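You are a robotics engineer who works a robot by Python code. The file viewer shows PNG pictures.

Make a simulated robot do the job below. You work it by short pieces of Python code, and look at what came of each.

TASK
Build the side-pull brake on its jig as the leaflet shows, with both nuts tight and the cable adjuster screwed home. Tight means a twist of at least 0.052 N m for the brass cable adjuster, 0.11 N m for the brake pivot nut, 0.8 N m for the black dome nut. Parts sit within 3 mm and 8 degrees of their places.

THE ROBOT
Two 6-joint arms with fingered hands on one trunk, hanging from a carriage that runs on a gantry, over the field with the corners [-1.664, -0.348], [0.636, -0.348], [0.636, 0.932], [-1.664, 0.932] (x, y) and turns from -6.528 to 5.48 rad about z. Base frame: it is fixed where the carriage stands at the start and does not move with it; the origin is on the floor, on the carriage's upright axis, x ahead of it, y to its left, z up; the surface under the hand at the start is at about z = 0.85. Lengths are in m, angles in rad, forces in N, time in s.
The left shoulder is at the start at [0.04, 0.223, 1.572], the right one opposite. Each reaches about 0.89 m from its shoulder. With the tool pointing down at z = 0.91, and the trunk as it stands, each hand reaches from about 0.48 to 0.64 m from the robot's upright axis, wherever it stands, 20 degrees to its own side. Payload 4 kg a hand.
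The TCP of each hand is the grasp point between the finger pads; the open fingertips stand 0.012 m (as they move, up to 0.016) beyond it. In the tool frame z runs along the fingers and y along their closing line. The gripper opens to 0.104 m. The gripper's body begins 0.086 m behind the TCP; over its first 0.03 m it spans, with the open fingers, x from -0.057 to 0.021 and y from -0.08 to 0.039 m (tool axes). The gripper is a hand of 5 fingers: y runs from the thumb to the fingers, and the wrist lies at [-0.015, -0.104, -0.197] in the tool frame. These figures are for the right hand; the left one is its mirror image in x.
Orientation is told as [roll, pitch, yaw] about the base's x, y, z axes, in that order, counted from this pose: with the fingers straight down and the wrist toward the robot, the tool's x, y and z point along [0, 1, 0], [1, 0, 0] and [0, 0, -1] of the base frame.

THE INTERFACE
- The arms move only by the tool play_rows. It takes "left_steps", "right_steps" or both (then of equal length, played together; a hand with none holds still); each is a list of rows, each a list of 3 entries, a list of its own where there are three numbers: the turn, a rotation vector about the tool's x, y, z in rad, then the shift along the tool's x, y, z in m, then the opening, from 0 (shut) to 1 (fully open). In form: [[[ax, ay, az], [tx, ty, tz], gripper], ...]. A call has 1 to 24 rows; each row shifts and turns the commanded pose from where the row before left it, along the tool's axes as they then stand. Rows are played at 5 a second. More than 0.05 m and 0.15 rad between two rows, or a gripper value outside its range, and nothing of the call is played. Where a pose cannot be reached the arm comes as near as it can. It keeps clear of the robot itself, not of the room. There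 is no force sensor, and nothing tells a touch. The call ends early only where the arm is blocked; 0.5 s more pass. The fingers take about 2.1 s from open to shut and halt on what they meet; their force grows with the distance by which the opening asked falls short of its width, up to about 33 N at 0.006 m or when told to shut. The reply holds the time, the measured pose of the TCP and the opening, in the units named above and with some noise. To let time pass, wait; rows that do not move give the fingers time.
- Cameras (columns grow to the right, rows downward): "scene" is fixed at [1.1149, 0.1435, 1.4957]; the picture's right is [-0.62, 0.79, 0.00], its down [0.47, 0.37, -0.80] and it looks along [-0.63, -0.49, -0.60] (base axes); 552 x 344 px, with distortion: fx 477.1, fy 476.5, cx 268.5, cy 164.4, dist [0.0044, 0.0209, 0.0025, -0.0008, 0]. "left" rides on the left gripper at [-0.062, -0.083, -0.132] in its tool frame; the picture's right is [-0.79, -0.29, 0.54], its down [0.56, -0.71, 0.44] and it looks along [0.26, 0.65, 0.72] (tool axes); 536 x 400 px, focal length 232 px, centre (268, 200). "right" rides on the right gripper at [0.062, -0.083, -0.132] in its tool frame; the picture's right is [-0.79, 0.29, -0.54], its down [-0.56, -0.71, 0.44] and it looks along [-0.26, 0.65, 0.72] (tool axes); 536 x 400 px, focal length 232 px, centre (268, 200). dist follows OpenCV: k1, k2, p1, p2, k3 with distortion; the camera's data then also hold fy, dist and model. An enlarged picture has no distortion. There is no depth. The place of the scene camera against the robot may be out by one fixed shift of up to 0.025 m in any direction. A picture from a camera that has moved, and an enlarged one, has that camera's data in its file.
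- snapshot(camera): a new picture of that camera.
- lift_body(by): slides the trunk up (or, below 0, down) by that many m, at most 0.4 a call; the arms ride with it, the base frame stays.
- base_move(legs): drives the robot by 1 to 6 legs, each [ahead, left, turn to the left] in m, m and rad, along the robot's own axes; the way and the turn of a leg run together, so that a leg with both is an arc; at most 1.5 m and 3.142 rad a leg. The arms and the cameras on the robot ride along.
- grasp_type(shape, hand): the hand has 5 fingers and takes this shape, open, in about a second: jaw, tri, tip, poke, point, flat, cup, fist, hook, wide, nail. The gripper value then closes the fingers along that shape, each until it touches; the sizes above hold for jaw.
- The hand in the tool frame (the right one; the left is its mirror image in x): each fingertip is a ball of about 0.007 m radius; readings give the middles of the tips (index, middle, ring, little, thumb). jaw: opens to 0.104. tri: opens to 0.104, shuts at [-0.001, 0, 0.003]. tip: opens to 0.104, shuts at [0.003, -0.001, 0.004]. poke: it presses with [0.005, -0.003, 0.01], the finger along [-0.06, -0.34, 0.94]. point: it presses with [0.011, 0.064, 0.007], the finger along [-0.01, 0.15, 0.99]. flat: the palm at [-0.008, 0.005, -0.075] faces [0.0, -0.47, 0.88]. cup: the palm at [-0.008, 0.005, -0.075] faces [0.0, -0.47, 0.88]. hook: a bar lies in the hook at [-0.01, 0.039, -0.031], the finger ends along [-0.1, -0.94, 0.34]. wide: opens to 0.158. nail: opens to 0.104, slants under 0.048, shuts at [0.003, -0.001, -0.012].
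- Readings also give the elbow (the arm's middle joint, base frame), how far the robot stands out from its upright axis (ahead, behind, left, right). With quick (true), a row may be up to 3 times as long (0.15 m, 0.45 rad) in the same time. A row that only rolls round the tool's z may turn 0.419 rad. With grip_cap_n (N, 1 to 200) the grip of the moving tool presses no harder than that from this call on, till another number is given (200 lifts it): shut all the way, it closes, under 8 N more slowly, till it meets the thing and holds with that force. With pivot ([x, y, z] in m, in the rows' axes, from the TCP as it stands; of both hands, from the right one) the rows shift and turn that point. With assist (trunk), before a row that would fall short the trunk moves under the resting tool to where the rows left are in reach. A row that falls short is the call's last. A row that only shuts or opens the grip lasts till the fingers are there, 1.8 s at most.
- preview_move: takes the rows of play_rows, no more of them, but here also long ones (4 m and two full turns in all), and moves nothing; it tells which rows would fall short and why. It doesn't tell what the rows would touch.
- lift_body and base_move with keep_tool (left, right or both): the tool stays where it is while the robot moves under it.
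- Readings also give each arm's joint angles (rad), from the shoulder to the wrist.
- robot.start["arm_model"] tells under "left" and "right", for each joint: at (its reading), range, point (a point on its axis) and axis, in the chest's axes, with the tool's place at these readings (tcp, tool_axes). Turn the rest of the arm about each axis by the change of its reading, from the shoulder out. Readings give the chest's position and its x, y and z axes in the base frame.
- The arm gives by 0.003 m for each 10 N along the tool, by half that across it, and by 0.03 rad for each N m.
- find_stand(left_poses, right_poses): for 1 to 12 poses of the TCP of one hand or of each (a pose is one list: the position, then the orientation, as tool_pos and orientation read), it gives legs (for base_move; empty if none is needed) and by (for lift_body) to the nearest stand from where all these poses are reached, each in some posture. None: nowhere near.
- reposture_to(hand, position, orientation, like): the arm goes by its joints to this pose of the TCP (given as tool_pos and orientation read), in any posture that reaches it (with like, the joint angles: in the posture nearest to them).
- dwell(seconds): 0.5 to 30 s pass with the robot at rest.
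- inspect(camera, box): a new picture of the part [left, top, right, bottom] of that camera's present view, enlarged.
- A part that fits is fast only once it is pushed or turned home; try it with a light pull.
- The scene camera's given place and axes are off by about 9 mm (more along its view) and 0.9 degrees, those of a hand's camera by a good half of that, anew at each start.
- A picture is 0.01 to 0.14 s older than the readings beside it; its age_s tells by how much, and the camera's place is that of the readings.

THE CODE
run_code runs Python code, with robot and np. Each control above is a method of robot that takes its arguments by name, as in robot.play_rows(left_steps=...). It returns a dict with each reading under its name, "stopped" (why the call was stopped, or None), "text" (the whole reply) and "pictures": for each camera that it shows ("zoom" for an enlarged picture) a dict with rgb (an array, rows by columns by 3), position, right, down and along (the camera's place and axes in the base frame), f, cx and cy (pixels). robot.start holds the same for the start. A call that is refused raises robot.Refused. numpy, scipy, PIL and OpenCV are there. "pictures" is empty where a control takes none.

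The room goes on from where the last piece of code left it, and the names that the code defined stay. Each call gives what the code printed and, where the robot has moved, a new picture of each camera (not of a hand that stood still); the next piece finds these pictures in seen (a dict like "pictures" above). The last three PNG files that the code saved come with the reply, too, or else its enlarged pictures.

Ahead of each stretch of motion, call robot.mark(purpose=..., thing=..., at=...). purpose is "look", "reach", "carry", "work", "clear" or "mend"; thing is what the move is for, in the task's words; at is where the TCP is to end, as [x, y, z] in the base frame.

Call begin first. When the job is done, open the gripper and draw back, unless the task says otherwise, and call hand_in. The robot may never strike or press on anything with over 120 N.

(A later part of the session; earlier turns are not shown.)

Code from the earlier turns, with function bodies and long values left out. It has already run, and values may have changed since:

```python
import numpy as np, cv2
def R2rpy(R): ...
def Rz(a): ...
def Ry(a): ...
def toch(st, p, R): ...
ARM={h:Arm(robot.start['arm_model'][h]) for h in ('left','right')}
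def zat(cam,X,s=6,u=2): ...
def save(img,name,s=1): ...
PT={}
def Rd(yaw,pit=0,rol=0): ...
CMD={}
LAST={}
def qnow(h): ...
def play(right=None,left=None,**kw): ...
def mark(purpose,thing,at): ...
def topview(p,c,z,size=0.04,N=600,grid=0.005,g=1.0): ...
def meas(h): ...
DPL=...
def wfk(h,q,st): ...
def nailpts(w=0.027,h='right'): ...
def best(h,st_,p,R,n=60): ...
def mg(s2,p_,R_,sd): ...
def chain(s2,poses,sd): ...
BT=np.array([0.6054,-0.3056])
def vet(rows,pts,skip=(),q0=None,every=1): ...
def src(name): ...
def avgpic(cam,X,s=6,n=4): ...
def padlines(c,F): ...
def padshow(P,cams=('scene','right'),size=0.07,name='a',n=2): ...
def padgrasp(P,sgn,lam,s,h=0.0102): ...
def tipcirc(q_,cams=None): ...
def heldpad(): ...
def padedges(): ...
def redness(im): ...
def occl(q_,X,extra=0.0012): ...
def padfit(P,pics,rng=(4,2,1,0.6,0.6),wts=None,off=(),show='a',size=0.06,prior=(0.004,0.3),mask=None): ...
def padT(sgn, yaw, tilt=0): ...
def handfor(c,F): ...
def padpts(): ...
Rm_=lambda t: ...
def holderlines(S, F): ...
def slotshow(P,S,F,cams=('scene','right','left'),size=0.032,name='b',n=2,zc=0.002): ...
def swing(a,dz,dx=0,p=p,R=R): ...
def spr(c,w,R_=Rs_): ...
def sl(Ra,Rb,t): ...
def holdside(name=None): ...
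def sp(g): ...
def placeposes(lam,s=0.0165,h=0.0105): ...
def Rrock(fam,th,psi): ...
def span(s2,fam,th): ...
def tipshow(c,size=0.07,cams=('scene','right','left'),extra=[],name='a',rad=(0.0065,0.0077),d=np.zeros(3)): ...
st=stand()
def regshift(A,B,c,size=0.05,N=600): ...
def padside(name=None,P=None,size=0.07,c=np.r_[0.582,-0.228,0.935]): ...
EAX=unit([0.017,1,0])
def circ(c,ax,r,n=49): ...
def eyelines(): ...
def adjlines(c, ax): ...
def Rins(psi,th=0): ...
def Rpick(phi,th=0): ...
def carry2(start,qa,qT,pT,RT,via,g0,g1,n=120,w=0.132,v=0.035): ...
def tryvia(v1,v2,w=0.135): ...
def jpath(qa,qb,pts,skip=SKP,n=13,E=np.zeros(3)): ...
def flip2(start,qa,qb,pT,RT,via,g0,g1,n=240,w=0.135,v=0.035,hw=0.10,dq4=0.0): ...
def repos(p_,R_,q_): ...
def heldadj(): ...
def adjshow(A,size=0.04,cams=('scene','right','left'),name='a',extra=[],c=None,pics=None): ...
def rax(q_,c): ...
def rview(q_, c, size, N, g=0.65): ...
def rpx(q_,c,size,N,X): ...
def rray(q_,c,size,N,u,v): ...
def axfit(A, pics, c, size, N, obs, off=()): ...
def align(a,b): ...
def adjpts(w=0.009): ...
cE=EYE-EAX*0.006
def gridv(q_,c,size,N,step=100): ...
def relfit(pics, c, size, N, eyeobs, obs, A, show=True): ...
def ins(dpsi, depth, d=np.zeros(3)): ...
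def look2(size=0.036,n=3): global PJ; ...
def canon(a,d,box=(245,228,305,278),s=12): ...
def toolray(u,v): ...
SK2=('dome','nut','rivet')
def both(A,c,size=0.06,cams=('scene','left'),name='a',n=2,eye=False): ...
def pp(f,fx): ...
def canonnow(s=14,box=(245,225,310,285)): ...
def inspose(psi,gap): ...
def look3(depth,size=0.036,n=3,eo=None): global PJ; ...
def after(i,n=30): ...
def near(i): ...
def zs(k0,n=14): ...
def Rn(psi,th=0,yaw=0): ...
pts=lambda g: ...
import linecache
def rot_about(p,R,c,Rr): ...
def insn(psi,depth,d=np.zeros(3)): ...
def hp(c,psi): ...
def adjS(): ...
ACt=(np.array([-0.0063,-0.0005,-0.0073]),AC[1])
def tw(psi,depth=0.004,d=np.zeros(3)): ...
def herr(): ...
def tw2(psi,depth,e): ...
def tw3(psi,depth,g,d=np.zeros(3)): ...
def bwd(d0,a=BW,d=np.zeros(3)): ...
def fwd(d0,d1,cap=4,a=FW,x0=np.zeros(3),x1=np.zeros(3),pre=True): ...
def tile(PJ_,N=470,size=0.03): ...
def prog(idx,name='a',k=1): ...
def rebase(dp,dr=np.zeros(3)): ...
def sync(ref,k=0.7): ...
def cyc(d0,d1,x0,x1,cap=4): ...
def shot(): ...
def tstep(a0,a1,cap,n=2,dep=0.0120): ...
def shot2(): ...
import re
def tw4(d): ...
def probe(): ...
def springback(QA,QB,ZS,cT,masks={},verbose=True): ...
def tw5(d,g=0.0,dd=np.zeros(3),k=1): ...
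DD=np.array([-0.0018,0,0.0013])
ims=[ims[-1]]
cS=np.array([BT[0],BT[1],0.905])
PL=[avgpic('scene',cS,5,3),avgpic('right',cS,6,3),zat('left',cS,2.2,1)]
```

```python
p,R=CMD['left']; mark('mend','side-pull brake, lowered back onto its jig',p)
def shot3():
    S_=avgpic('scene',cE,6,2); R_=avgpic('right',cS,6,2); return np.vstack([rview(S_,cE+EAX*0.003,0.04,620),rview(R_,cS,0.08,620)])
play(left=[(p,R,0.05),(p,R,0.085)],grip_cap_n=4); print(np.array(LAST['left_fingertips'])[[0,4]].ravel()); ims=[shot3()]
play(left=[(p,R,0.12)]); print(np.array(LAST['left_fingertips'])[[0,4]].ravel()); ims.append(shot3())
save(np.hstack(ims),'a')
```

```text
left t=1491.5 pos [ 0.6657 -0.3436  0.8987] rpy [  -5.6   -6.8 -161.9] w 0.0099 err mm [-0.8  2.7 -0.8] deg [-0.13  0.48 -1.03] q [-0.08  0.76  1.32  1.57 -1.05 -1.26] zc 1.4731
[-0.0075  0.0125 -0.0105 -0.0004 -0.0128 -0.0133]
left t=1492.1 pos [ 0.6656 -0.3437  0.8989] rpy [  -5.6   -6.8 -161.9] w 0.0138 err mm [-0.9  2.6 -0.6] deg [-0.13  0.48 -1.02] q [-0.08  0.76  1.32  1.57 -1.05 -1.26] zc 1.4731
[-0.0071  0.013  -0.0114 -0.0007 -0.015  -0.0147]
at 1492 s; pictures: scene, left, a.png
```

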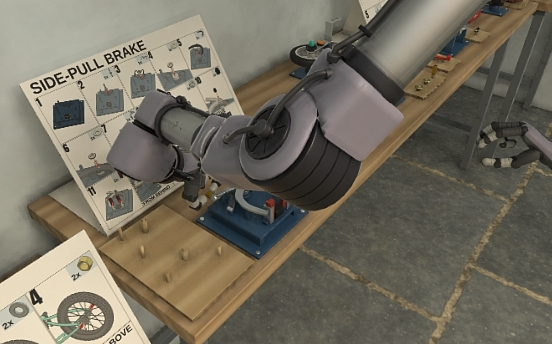

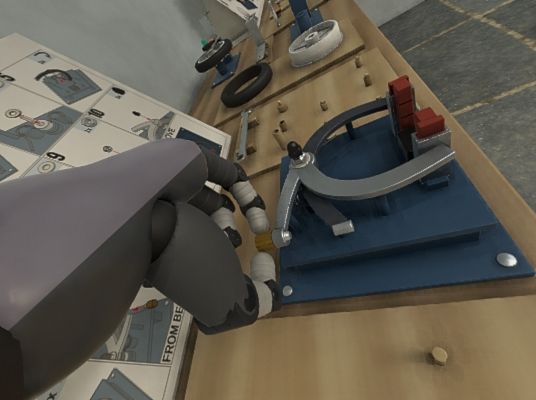

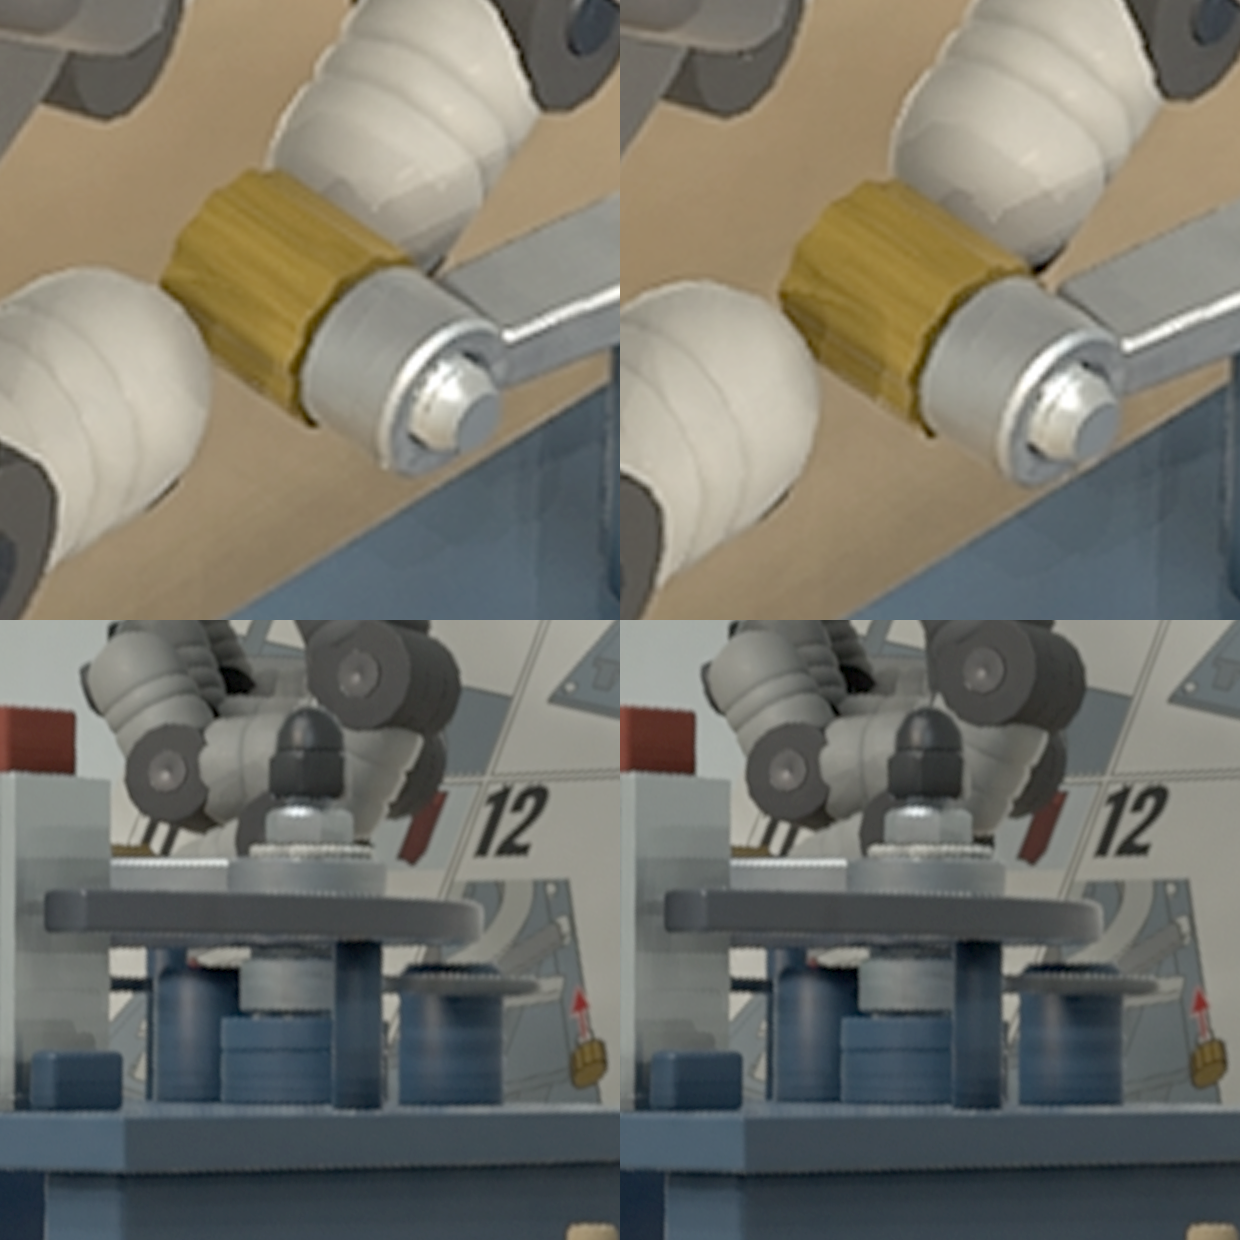

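```python
for n in ('best','mg','score','chain','pointpts','repos','jpath','Rd','Rl','qnow'):
    try: src(n)
    except Exception as e: print(n,e)
print(st, CMD['right'], LAST['right_tool_pos'], LAST['right_orientation'], np.array(LAST['right_fingertips']), qnow('right'))
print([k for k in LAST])
```

```text
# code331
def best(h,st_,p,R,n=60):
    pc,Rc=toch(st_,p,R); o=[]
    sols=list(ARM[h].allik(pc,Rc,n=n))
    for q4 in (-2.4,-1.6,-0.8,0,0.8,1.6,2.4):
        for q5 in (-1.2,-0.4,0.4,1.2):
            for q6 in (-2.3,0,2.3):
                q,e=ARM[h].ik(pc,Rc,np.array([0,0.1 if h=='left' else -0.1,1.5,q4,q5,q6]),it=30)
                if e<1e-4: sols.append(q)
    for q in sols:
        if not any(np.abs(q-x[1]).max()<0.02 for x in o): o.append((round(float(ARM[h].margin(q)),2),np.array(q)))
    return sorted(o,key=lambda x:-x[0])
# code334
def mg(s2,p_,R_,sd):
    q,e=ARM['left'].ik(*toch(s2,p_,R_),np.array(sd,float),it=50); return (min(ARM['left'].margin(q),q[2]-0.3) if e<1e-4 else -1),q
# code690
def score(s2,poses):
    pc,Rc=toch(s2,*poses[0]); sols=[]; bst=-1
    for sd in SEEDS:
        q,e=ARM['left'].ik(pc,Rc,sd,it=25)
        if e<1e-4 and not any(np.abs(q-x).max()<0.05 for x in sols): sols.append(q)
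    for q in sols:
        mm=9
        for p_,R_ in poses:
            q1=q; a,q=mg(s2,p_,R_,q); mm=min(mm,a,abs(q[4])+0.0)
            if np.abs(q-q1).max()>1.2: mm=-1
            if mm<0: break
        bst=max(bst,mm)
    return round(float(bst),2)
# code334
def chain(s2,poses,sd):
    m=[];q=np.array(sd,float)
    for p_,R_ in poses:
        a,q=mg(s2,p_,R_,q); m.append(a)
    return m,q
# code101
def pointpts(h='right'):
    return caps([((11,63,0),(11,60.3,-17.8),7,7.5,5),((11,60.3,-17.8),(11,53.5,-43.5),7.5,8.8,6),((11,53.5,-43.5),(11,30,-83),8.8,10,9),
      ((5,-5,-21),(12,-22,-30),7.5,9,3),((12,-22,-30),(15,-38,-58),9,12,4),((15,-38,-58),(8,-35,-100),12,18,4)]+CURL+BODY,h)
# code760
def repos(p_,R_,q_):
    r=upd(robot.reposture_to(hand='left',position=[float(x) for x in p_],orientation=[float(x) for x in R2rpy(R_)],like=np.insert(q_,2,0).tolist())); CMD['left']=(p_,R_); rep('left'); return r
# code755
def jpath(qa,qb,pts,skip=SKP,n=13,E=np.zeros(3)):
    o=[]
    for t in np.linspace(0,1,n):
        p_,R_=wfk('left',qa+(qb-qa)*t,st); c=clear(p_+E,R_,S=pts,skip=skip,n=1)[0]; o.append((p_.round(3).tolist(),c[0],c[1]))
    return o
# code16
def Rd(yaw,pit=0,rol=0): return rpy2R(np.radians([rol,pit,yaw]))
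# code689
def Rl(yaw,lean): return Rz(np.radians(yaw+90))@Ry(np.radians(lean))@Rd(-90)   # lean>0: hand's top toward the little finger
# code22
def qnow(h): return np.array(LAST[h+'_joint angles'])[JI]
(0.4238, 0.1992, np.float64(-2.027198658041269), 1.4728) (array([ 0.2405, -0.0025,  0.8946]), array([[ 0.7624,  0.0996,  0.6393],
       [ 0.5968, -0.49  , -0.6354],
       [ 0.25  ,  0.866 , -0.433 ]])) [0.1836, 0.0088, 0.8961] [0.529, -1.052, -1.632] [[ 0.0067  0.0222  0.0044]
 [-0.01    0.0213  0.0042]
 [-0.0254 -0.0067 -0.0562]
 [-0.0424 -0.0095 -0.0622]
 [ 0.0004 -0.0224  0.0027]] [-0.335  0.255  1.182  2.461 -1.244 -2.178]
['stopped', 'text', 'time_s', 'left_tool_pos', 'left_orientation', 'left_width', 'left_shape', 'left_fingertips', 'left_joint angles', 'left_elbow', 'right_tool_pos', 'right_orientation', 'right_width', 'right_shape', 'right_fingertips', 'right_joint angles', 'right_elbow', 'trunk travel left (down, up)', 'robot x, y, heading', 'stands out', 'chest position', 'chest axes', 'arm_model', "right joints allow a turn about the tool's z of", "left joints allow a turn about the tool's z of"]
at 1492 s; pictures: none, as the robot has not moved
```

```python
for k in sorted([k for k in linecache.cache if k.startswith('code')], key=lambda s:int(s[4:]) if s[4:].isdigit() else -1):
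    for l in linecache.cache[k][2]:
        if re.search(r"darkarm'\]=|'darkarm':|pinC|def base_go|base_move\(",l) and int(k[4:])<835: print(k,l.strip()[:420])
im=topview(seen['left'] if 'cam' in seen['left'] else zat('left',cS,1.5,1),np.r_[0.6,-0.28],0.909,0.16,1000,0,0.7); save(im,'a')
```

```text
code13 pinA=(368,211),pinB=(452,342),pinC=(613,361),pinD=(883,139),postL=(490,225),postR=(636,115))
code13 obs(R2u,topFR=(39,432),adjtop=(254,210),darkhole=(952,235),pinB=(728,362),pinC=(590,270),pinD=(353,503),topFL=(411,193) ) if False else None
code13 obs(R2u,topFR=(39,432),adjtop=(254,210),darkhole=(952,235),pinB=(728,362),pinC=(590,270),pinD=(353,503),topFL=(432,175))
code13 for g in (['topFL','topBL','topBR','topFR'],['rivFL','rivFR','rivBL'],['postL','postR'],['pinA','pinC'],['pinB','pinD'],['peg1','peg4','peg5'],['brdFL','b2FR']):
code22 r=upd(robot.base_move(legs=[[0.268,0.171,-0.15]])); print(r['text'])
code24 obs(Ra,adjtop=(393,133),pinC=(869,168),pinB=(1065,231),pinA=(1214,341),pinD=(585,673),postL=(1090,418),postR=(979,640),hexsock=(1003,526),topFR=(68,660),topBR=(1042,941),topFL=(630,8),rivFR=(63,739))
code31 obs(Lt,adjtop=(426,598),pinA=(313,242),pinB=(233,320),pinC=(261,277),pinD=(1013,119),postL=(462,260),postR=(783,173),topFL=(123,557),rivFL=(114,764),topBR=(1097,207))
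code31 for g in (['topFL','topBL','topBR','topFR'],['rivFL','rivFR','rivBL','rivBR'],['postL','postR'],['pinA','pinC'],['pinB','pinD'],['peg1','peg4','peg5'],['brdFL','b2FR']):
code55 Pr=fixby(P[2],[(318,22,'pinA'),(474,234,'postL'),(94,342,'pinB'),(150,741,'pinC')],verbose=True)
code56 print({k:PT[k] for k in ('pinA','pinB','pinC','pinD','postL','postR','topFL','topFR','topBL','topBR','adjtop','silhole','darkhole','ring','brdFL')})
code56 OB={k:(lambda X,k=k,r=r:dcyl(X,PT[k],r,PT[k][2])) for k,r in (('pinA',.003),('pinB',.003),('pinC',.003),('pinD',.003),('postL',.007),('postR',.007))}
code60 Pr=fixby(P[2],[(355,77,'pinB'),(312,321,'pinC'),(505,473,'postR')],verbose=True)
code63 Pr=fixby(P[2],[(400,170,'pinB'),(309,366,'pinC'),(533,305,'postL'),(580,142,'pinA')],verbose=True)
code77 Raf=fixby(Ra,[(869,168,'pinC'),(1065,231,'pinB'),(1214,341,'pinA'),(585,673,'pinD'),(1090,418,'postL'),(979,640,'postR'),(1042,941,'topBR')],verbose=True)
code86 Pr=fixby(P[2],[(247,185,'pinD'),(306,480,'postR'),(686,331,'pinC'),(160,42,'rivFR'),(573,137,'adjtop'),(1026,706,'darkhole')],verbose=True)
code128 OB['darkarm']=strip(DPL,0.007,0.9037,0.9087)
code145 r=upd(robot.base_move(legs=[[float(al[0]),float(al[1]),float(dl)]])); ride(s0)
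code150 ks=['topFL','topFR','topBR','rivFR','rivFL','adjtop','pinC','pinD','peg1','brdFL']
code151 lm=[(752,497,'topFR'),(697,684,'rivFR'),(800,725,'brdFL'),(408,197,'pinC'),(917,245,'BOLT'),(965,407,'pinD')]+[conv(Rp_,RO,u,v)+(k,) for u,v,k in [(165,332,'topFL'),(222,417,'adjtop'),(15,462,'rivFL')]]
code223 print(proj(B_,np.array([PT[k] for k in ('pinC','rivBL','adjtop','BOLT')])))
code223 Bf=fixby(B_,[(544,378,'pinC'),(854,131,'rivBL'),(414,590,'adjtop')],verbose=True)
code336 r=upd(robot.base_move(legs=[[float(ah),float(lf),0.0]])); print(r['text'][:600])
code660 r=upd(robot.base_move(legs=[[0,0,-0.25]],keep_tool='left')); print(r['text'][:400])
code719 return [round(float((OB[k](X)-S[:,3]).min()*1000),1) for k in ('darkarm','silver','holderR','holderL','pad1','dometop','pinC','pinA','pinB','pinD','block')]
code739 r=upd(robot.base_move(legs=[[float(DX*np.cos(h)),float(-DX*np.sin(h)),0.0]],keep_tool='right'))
at 1492 s; pictures: a.png
```

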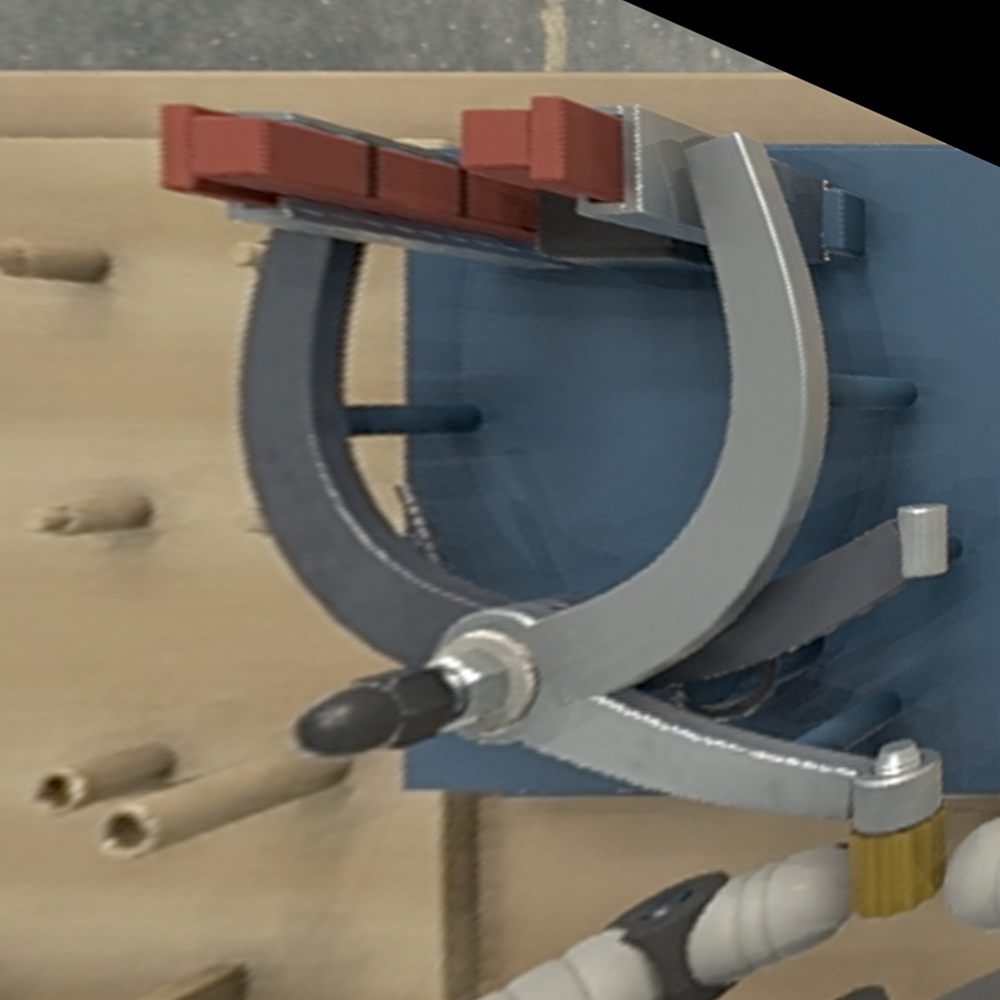

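```python
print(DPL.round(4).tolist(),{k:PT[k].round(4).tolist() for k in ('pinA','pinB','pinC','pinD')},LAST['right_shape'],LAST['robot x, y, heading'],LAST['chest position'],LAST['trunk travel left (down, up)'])
src('toch'); src('wfk')
PRS=np.array([0.567,-0.277,0.909]); TP=np.array([0.011,0.064,0.0])
def Rr_(az,tilt,roll=0):   # finger points toward azimuth az, tilt from the vertical
    return Rz(np.radians(az))@Ry(np.radians(-tilt))@Rz(np.radians(roll))@Rd(0)
print(Rr_(-55,40).round(2))
qr=qnow('right')
for dh in (0,8,16,24):
  for dy in (0,-0.05,-0.1):
    s2=(st[0],st[1]+dy,st[2]+np.radians(dh),st[3])
    ml=min(chain(s2,[tw3(a,0.011,0)[:2] for a in (10,0,-10,-20,-30,-40,-50)],qnow('left'))[0]); o=[]
    for tilt in (10,25,40):
        R_=Rr_(-50,tilt); p_=PRS+[0,0,0.007]-R_@TP; pc,Rc=toch(s2,p_,R_); sols=[]
        for sd in ([0,-0.1,1.2,0,-0.8,0],[0,-0.1,1.2,0,0.8,0],qr,[0,-0.1,1.2,1.5,-0.8,-1.5],[0,-0.1,1.2,-1.5,-0.8,1.5]):
            q,e=ARM['right'].ik(pc,Rc,np.array(sd,float),it=50)
            if e<1e-4: sols.append((round(float(min(ARM['right'].margin(q),q[2]-0.3)),2),q.round(1).tolist()))
        o.append((tilt,max(sols) if sols else None))
    print(dh,dy,'left',round(float(ml),2),o)
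```

```text
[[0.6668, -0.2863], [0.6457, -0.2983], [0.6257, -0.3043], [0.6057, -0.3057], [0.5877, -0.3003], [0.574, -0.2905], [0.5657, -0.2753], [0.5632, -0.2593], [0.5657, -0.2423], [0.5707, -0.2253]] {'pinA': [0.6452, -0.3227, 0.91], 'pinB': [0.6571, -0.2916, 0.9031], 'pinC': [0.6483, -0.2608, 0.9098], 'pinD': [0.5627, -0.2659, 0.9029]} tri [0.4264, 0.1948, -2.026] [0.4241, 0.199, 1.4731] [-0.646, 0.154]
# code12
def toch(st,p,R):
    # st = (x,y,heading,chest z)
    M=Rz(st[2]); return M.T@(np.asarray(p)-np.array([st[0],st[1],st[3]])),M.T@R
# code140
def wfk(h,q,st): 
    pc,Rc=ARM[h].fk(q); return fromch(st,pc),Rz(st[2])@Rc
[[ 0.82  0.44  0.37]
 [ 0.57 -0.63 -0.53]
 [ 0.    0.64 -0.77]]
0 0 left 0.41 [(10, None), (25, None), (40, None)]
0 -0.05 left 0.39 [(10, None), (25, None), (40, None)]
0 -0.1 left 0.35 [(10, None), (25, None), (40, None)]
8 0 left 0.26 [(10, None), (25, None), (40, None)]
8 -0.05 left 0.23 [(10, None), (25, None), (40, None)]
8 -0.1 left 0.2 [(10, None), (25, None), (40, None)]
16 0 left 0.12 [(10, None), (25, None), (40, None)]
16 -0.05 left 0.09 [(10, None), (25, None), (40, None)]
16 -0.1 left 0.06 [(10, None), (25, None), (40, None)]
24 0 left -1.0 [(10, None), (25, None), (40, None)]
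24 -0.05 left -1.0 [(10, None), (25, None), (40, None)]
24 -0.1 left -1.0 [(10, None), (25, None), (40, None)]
at 1492 s; pictures: none, as the robot has not moved
```

```python
import itertools, time
t0=time.time(); res=[]
LP=[tw3(a,0.011,0)[:2] for a in (10,-5,-20,-35,-50)]; ql=qnow('left')
SR=[[0,-0.1,1.2,0,-0.8,0],[0,-0.1,1.2,0,0.8,0],list(qr),[0,-0.1,1.2,1.5,-0.8,-1.5],[0,-0.1,1.2,-1.5,-0.8,1.5]]
def rbest(s2,p_,R_):
    pc,Rc=toch(s2,p_,R_); sols=[(-1,None)]
    for sd in SR:
        q,e=ARM['right'].ik(pc,Rc,np.array(sd,float),it=30)
        if e<1e-4: sols.append((round(float(min(ARM['right'].margin(q),q[2]-0.3,abs(q[4]))),2),q.round(2).tolist()))
    return max(sols,key=lambda x:x[0])
for dx,dy,dh,dz in itertools.product((0,0.08,0.16),(0,-0.08,-0.16),(0,10),(0,-0.08)):
    s2=(st[0]+dx,st[1]+dy,st[2]+np.radians(dh),st[3]+dz)
    ml=min(chain(s2,LP,ql)[0])
    if ml<0.1: continue
    o=[]
    for az,tilt,roll in ((-55,25,0),(-55,45,0),(-55,45,40)):
        R_=Rr_(az,tilt,roll); a,q=rbest(s2,PRS+[0,0,0.007]-R_@TP,R_); o.append((a,az,tilt,roll,q))
    b=max(o,key=lambda x:x[0]); res.append((round(min(ml,b[0]),2),dx,dy,dh,dz,round(float(ml),2),b))
for r_ in sorted(res,key=lambda x:-x[0])[:12]: print(r_)
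print(time.time()-t0)
```

```text
(-1, 0, 0, 0, 0, 0.41, (-1, -55, 25, 0, None))
(-1, 0, 0, 0, -0.08, 0.29, (-1, -55, 25, 0, None))
(-1, 0, 0, 10, 0, 0.22, (-1, -55, 25, 0, None))
(-1, 0, 0, 10, -0.08, 0.23, (-1, -55, 25, 0, None))
(-1, 0, -0.08, 0, 0, 0.37, (-1, -55, 25, 0, None))
(-1, 0, -0.08, 0, -0.08, 0.24, (-1, -55, 25, 0, None))
(-1, 0, -0.08, 10, 0, 0.18, (-1, -55, 25, 0, None))
(-1, 0, -0.08, 10, -0.08, 0.18, (-1, -55, 25, 0, None))
(-1, 0, -0.16, 0, 0, 0.28, (-1, -55, 25, 0, None))
(-1, 0, -0.16, 10, 0, 0.11, (-1, -55, 25, 0, None))
(-1, 0.08, 0, 0, 0, 0.24, (-1, -55, 25, 0, None))
(-1, 0.08, 0, 0, -0.08, 0.25, (-1, -55, 25, 0, None))
1.9919428825378418
at 1492 s; pictures: none, as the robot has not moved
```

```python
print(wfk('right',qr,st)[0], ARM['right'].__dict__.keys()); print(ARM['right'].lo if hasattr(ARM['right'],'lo') else '', ARM['right'].hi if hasattr(ARM['right'],'hi') else '')
def P6(p_,R_): return [float(x) for x in np.r_[p_,R2rpy(R_)]]
for az,tilt,roll in ((-55,0,0),(-55,-15,0),(-55,20,0),(-55,45,0),(-90,0,0),(-20,0,0),(-20,20,0)):
    R_=Rr_(az,tilt,roll); p_=PRS+[0,0,0.007]-R_@TP
    try: r=robot.find_stand(left_poses=[P6(*x) for x in LP[:4]],right_poses=[P6(p_,R_)]); print(az,tilt,r.get('legs'),r.get('by'),[(x[0],x[1].round(2).tolist()) for x in best('right',st,p_,R_,n=10)[:2]])
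    except Exception as e: print(az,tilt,e)
```

```text
[0.1846 0.0079 0.8955] dict_keys(['at', 'rng', 'pt', 'ax', 'tcp', 'R'])
 
-55 0 None None []
-55 -15 None None []
-55 20 None None []
-55 45 None None []
-90 0 None None []
-20 0 None None []
-20 20 None None []
at 1492 s; pictures: scene
```

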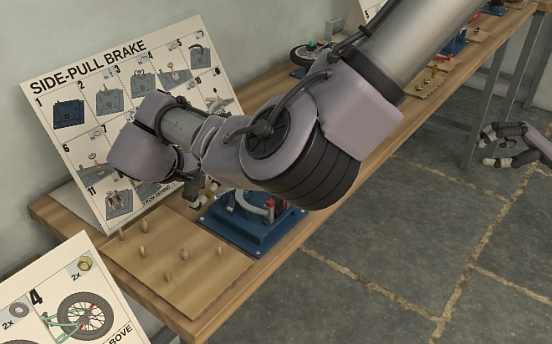

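```python
print(np.round(ARM['right'].rng,2).tolist(),np.round(ARM['left'].rng,2).tolist())
t0=time.time(); res=[]
PSI=list(range(-60,61,15)); LPs=[tw3(a,0.011,0)[:2] for a in PSI]
RP=[(az,tilt,Rr_(az,tilt)) for az,tilt in ((-75,10),(-45,10),(-75,35),(-45,35),(-15,20))]
def lscan(s2):
    o={}; 
    for rng in (PSI[4:],PSI[4::-1]):
        q=np.array([-0.1,0.7,1.48,1.2,-1.08,-1.0])
        for a in rng:
            m,q1=mg(s2,*LPs[PSI.index(a)],q); q=q1 if m>-1 else q; o[a]=round(float(min(m,abs(q1[4]))),2)
    return [o[a] for a in PSI]
for x,y,h,z in itertools.product((0.45,0.53,0.61),(0.12,0.2,0.28),(-110,-100,-90,-80,-70),(1.4728,)):
    s2=(x,y,np.radians(h),z); L=lscan(s2); w=max(min(L[i:i+4]) for i in range(len(L)-3))
    if w<0.1: continue
    b=max([(rbest(s2,PRS+[0,0,0.007]-R_@TP,R_),az,tilt) for az,tilt,R_ in RP],key=lambda x:x[0][0]); res.append((min(w,b[0][0]),x,y,h,z,L,b))
for r_ in sorted(res,key=lambda x:-x[0])[:10]: print(r_)
print(len(res),time.time()-t0)
```

```text
[[-1.15, 2.97], [-0.18, 2.57], [0.03, 2.51], [-2.86, 2.86], [-2.01, 2.01], [-3.0, 3.0]] [[-1.15, 2.97], [-0.18, 2.57], [0.03, 2.51], [-2.86, 2.86], [-2.01, 2.01], [-3.0, 3.0]]
(0.1, 0.53, 0.12, -90, 1.4728, [-1.0, -1.0, -1.0, -1.0, 0.1, 0.23, 0.33, 0.33, -1.0], ((0.16, [-0.01, -0.01, 1.23, -2.08, 1.16, 1.4]), -15, 20))
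(0.06, 0.61, 0.12, -110, 1.4728, [-1.0, -1.0, -1.0, 0.1, 0.27, 0.42, 0.53, 0.56, 0.35], ((0.06, [0.22, -0.11, 0.93, -2.23, 1.36, 1.21]), -15, 20))
(0.04, 0.53, 0.12, -100, 1.4728, [-1.0, -1.0, -1.0, 0.13, 0.29, 0.43, 0.52, 0.54, -1.0], ((0.04, [0.08, -0.14, 1.1, -2.22, 1.24, 1.32]), -15, 20))
(0.03, 0.53, 0.2, -100, 1.4728, [-1.0, -1.0, 0.05, 0.17, 0.3, 0.41, 0.47, -1.0, -1.0], ((0.03, [0.37, -0.14, 0.71, -2.17, 1.15, 1.24]), -15, 20))
(0.03, 0.61, 0.2, -110, 1.4728, [-1.0, -1.0, 0.06, 0.18, 0.32, 0.44, 0.52, 0.39, -1.0], ((0.03, [0.58, -0.14, 0.35, -2.16, 1.19, 1.05]), -15, 20))
(-1, 0.45, 0.12, -110, 1.4728, [0.11, 0.22, 0.39, 0.59, 0.76, 0.86, 0.85, 0.5, -1.0], ((-1, None), -75, 10))
(-1, 0.45, 0.12, -100, 1.4728, [-1.0, 0.05, 0.18, 0.35, 0.51, 0.62, 0.66, 0.3, -1.0], ((-1, None), -75, 10))
(-1, 0.45, 0.12, -90, 1.4728, [-1.0, -1.0, 0.0, 0.15, 0.29, 0.41, 0.47, -1.0, -1.0], ((-1, None), -75, 10))
(-1, 0.45, 0.2, -110, 1.4728, [0.18, 0.28, 0.42, 0.57, 0.7, 0.78, 0.53, -1.0, -1.0], ((-1, None), -75, 10))
(-1, 0.45, 0.2, -100, 1.4728, [0.03, 0.1, 0.21, 0.34, 0.47, 0.56, -1.0, -1.0, -1.0], ((-1, None), -75, 10))
16 9.082957983016968
at 1492 s; pictures: none, as the robot has not moved
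```

```python
p,R=CMD['left']; e=herr(); print(e*1000)
R47=tw3(-47,0.0116,0)[1]; cM=np.array([0.6737,-0.3428,0.9057])+R47@ACt[0]; print(cM)   # head in the readings' space
def tw6(psi,g=0.0,dd=np.zeros(3),e=np.zeros(3),k=0.15):
    R_=tw3(psi,0,0)[1]; return (cM+dd-e-R_@(ACt[0]+[0,0,-0.0045*k]),R_,g)
E6=np.array([-0.0006,0.0025,-0.0003])
rows=[(p,R,0.19)]+[tw6(a,0.19,e=E6,k=k) for a,k in zip((3,-4,-12,-20,-28,-36,-44,-50,-53,-53),(0.8,0.6,0.4,0.2,0.15,0.15,0.15,0.15,0.15,0.15))]
vet(rows,lambda g:nailpts(0.02,'left'),skip=SK2); print((rows[1][0]-p)*1000)
mark('work','brass cable adjuster, new grip to tighten',rows[-1][0]); play(left=rows)
pm,Rm=meas('left'); print('head in readings - wanted',(pm+Rm@(ACt[0]+[0,0,-0.0007])-cM)*1000); look2(); save(canonnow(12),'b')
```

```text
[-0.6934  2.6102 -0.5968]
[ 0.6671 -0.337   0.9096]
11 rows, step [0.003 0.14 ] min margin 0.39 q end [ 0.1   0.21  1.38 -0.14 -1.46 -0.85]
  clear [(8.9, 'eye'), (8.4, 'silver'), (8.5, 'silver'), (8.1, 'eye'), (7.1, 'eye'), (6.4, 'eye'), (5.9, 'eye'), (5.6, 'eye'), (4.2, 'plate'), (3.3, 'plate'), (3.3, 'plate')]
[ 2.255   1.2984 -0.8418]
left t=1494.8 pos [ 0.6725 -0.3443  0.9053] rpy [  21.5   49.3 -150.4] w 0.0181 err mm [-2.7  0.9 -1. ] deg [ 0.18  0.57 -0.8 ] q [ 0.1   0.22  1.39 -0.13 -1.46 -0.86] zc 1.4732
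head in readings - wanted [-2.0003 -1.4612 -0.6007]
at 1495 s; pictures: scene, left, a.png, b.png
```

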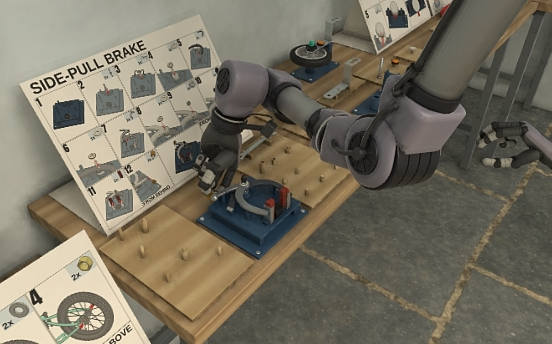

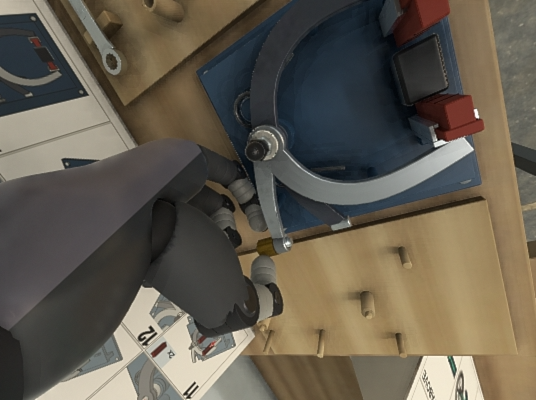

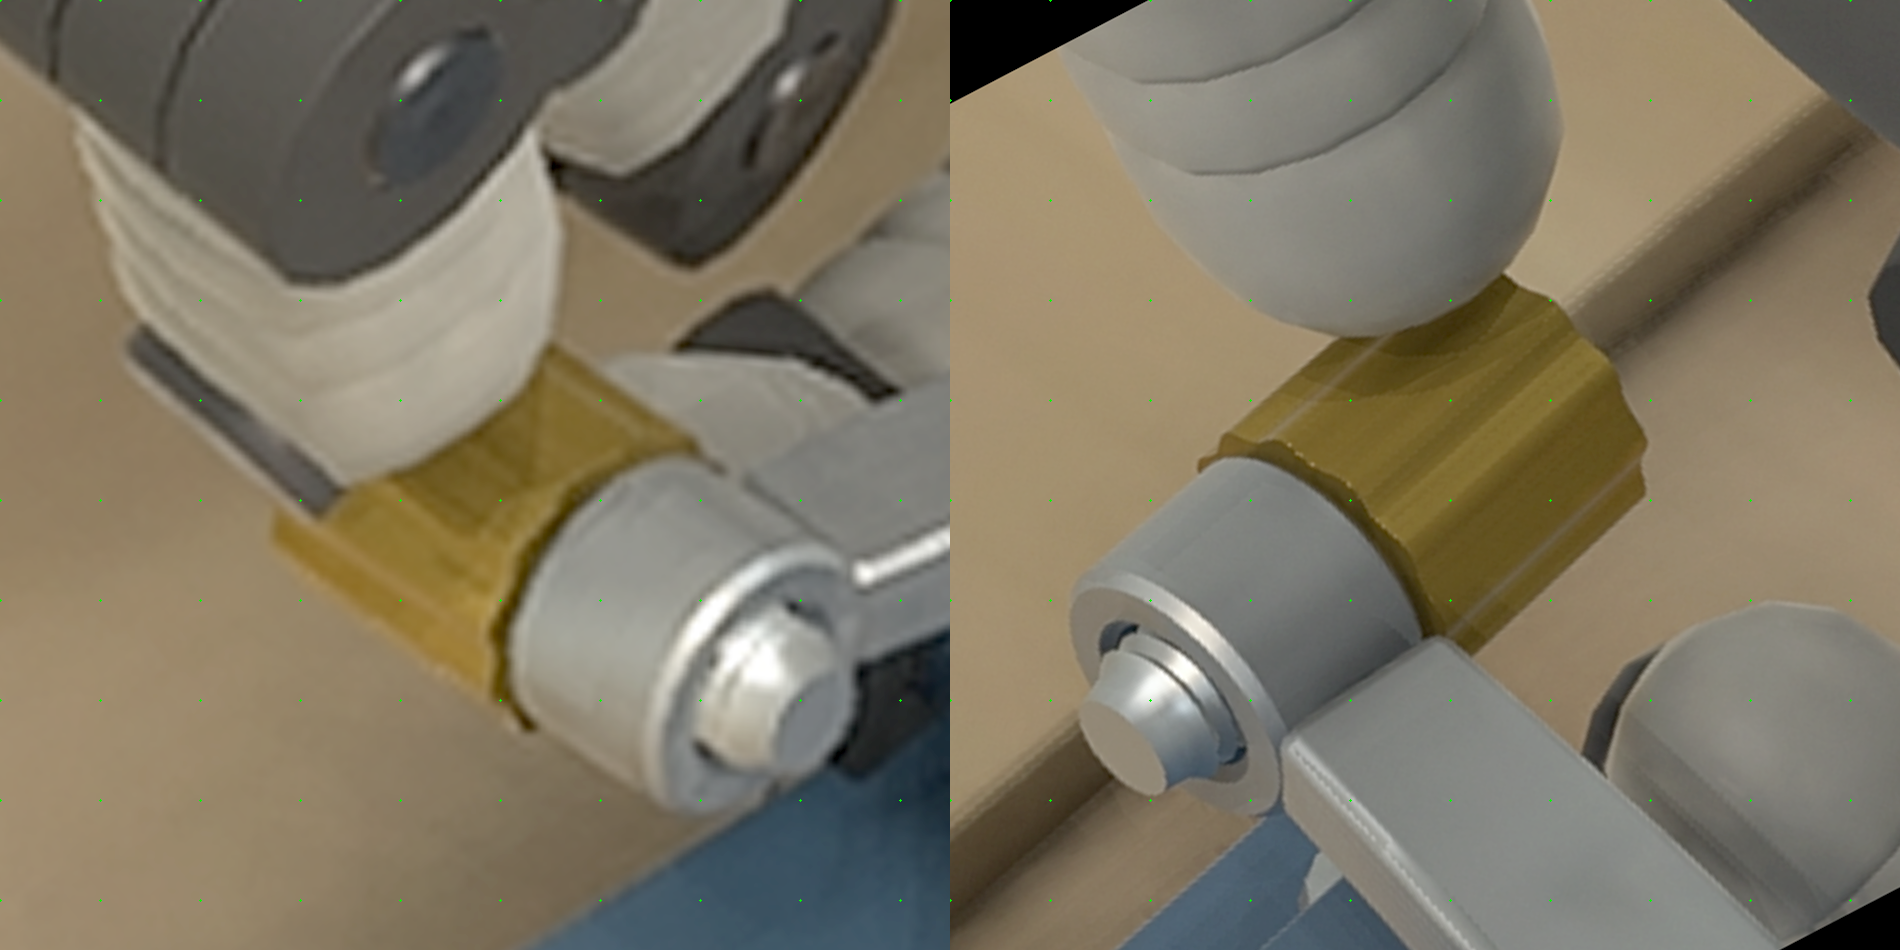

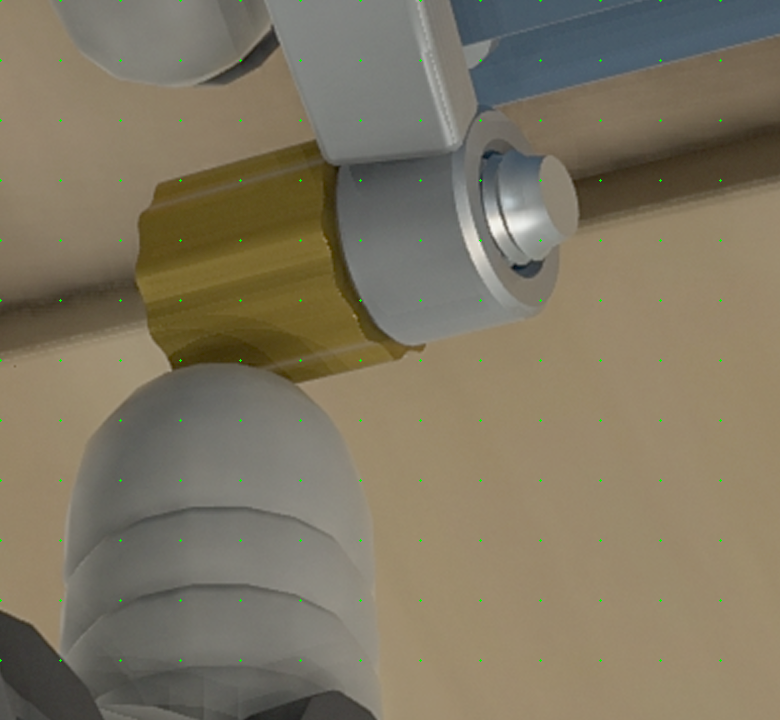

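```python
DD=np.array([0.0026,0.0012,0.0016]); BI=np.array([-0.0018,0,0.0002])
play(left=[tw6(-53,0.16,DD,E6),tw6(-53,0.0,DD,E6)],grip_cap_n=26); print(np.array(LAST['left_fingertips'])[[0,4]].ravel()); ims=[shot2()]
mark('work','brass cable adjuster, tightened',tw6(-37,0,DD+BI,E6)[0])
play(left=[tw6(-51,0,DD+BI*0.7,E6),tw6(-44,0,DD+BI,E6),tw6(-37,0,DD+BI,E6)]); print(np.array(LAST['left_fingertips'])[[0,4]].ravel()); FA=robot.snapshot(camera='left')['pictures']['left']; ims.append(shot2())
save(np.hstack(ims),'a')
```

```text
left t=1496.2 pos [ 0.6749 -0.3429  0.905 ] rpy [  21.6   49.3 -150.5] w 0.0079 err mm [-2.9  1.2 -2.9] deg [ 0.12  0.57 -0.9 ] q [ 0.09  0.22  1.39 -0.12 -1.46 -0.86] zc 1.4731
[-0.0065  0.0105 -0.0134 -0.0011 -0.0109 -0.014 ]
left t=1497.3 pos [ 0.6733 -0.3414  0.9047] rpy [  11.6   35.5 -157.2] w 0.0077 err mm [-1.4  2.7 -1.5] deg [ 0.19  0.16 -0.85] q [ 0.01  0.38  1.54  0.28 -1.42 -0.84] zc 1.4731
[-0.0073  0.0095 -0.012  -0.0004 -0.01   -0.0145]
at 1497 s; pictures: scene, left, a.png
```

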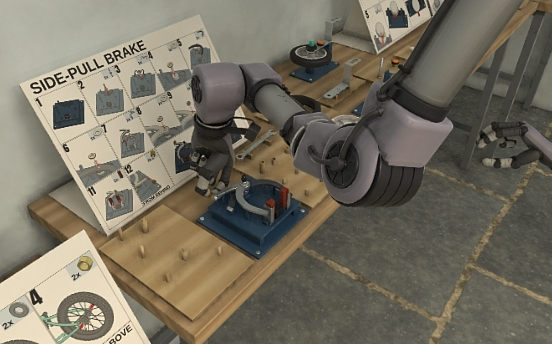

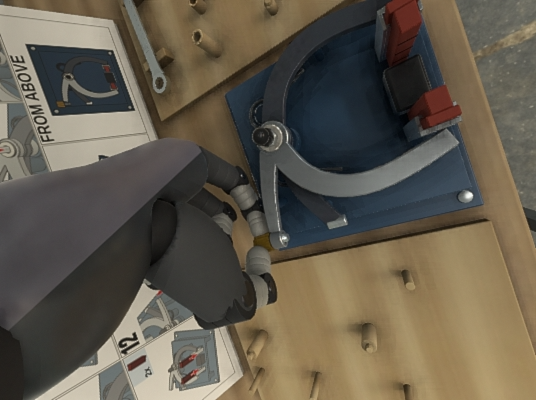

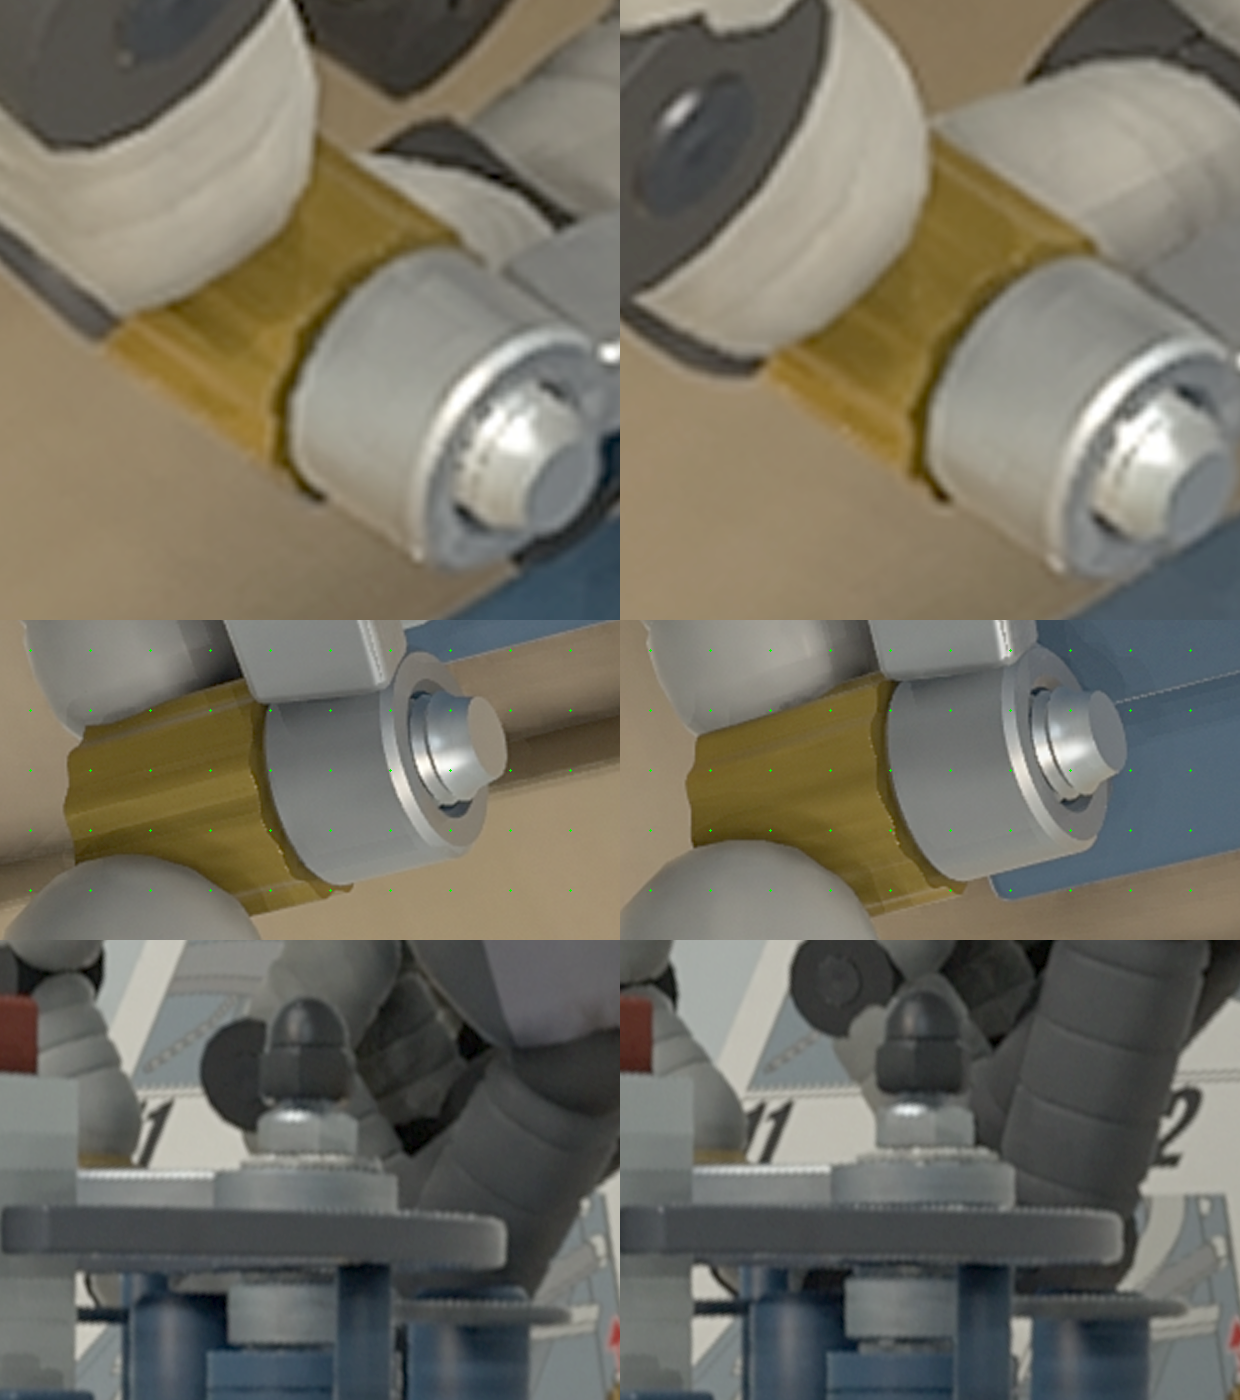

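```python
BX=[(200,80),(245,50),(295,28),(485,50),(474,222),(318,268),(415,308),(140,105),(55,105),(135,372),(370,372),(503,140)]
ZS=[0.865,0.87,0.865,0.0,0.857,0.857,0.875,'L','L','L',0.875,0.0]
play(left=[tw6(-29,0,DD+BI*1.3,E6),tw6(-21,0,DD+BI*1.4,E6)]); QA=probe(); print(np.array(LAST['left_fingertips'])[[0,4]].ravel()); ims=[ims[-1],shot2()]
save(np.hstack(ims),'a'); save(np.vstack([np.hstack([cv2.resize(q_['rgb'],(400,300)) for q_ in QA[i:i+4]]) for i in (0,4,8)]),'b')
```

```text
left t=1498.2 pos [ 0.6709 -0.3418  0.9021] rpy [   4.8   20.6 -160.4] w 0.0074 err mm [-1.3  2.3 -2.6] deg [-0.18  0.21 -0.85] q [-0.07  0.56  1.58  0.71 -1.26 -0.84] zc 1.4731
[-0.0069  0.0086 -0.0119  0.0005 -0.0093 -0.0147]
at 1504 s; pictures: scene, left, a.png, b.png
```

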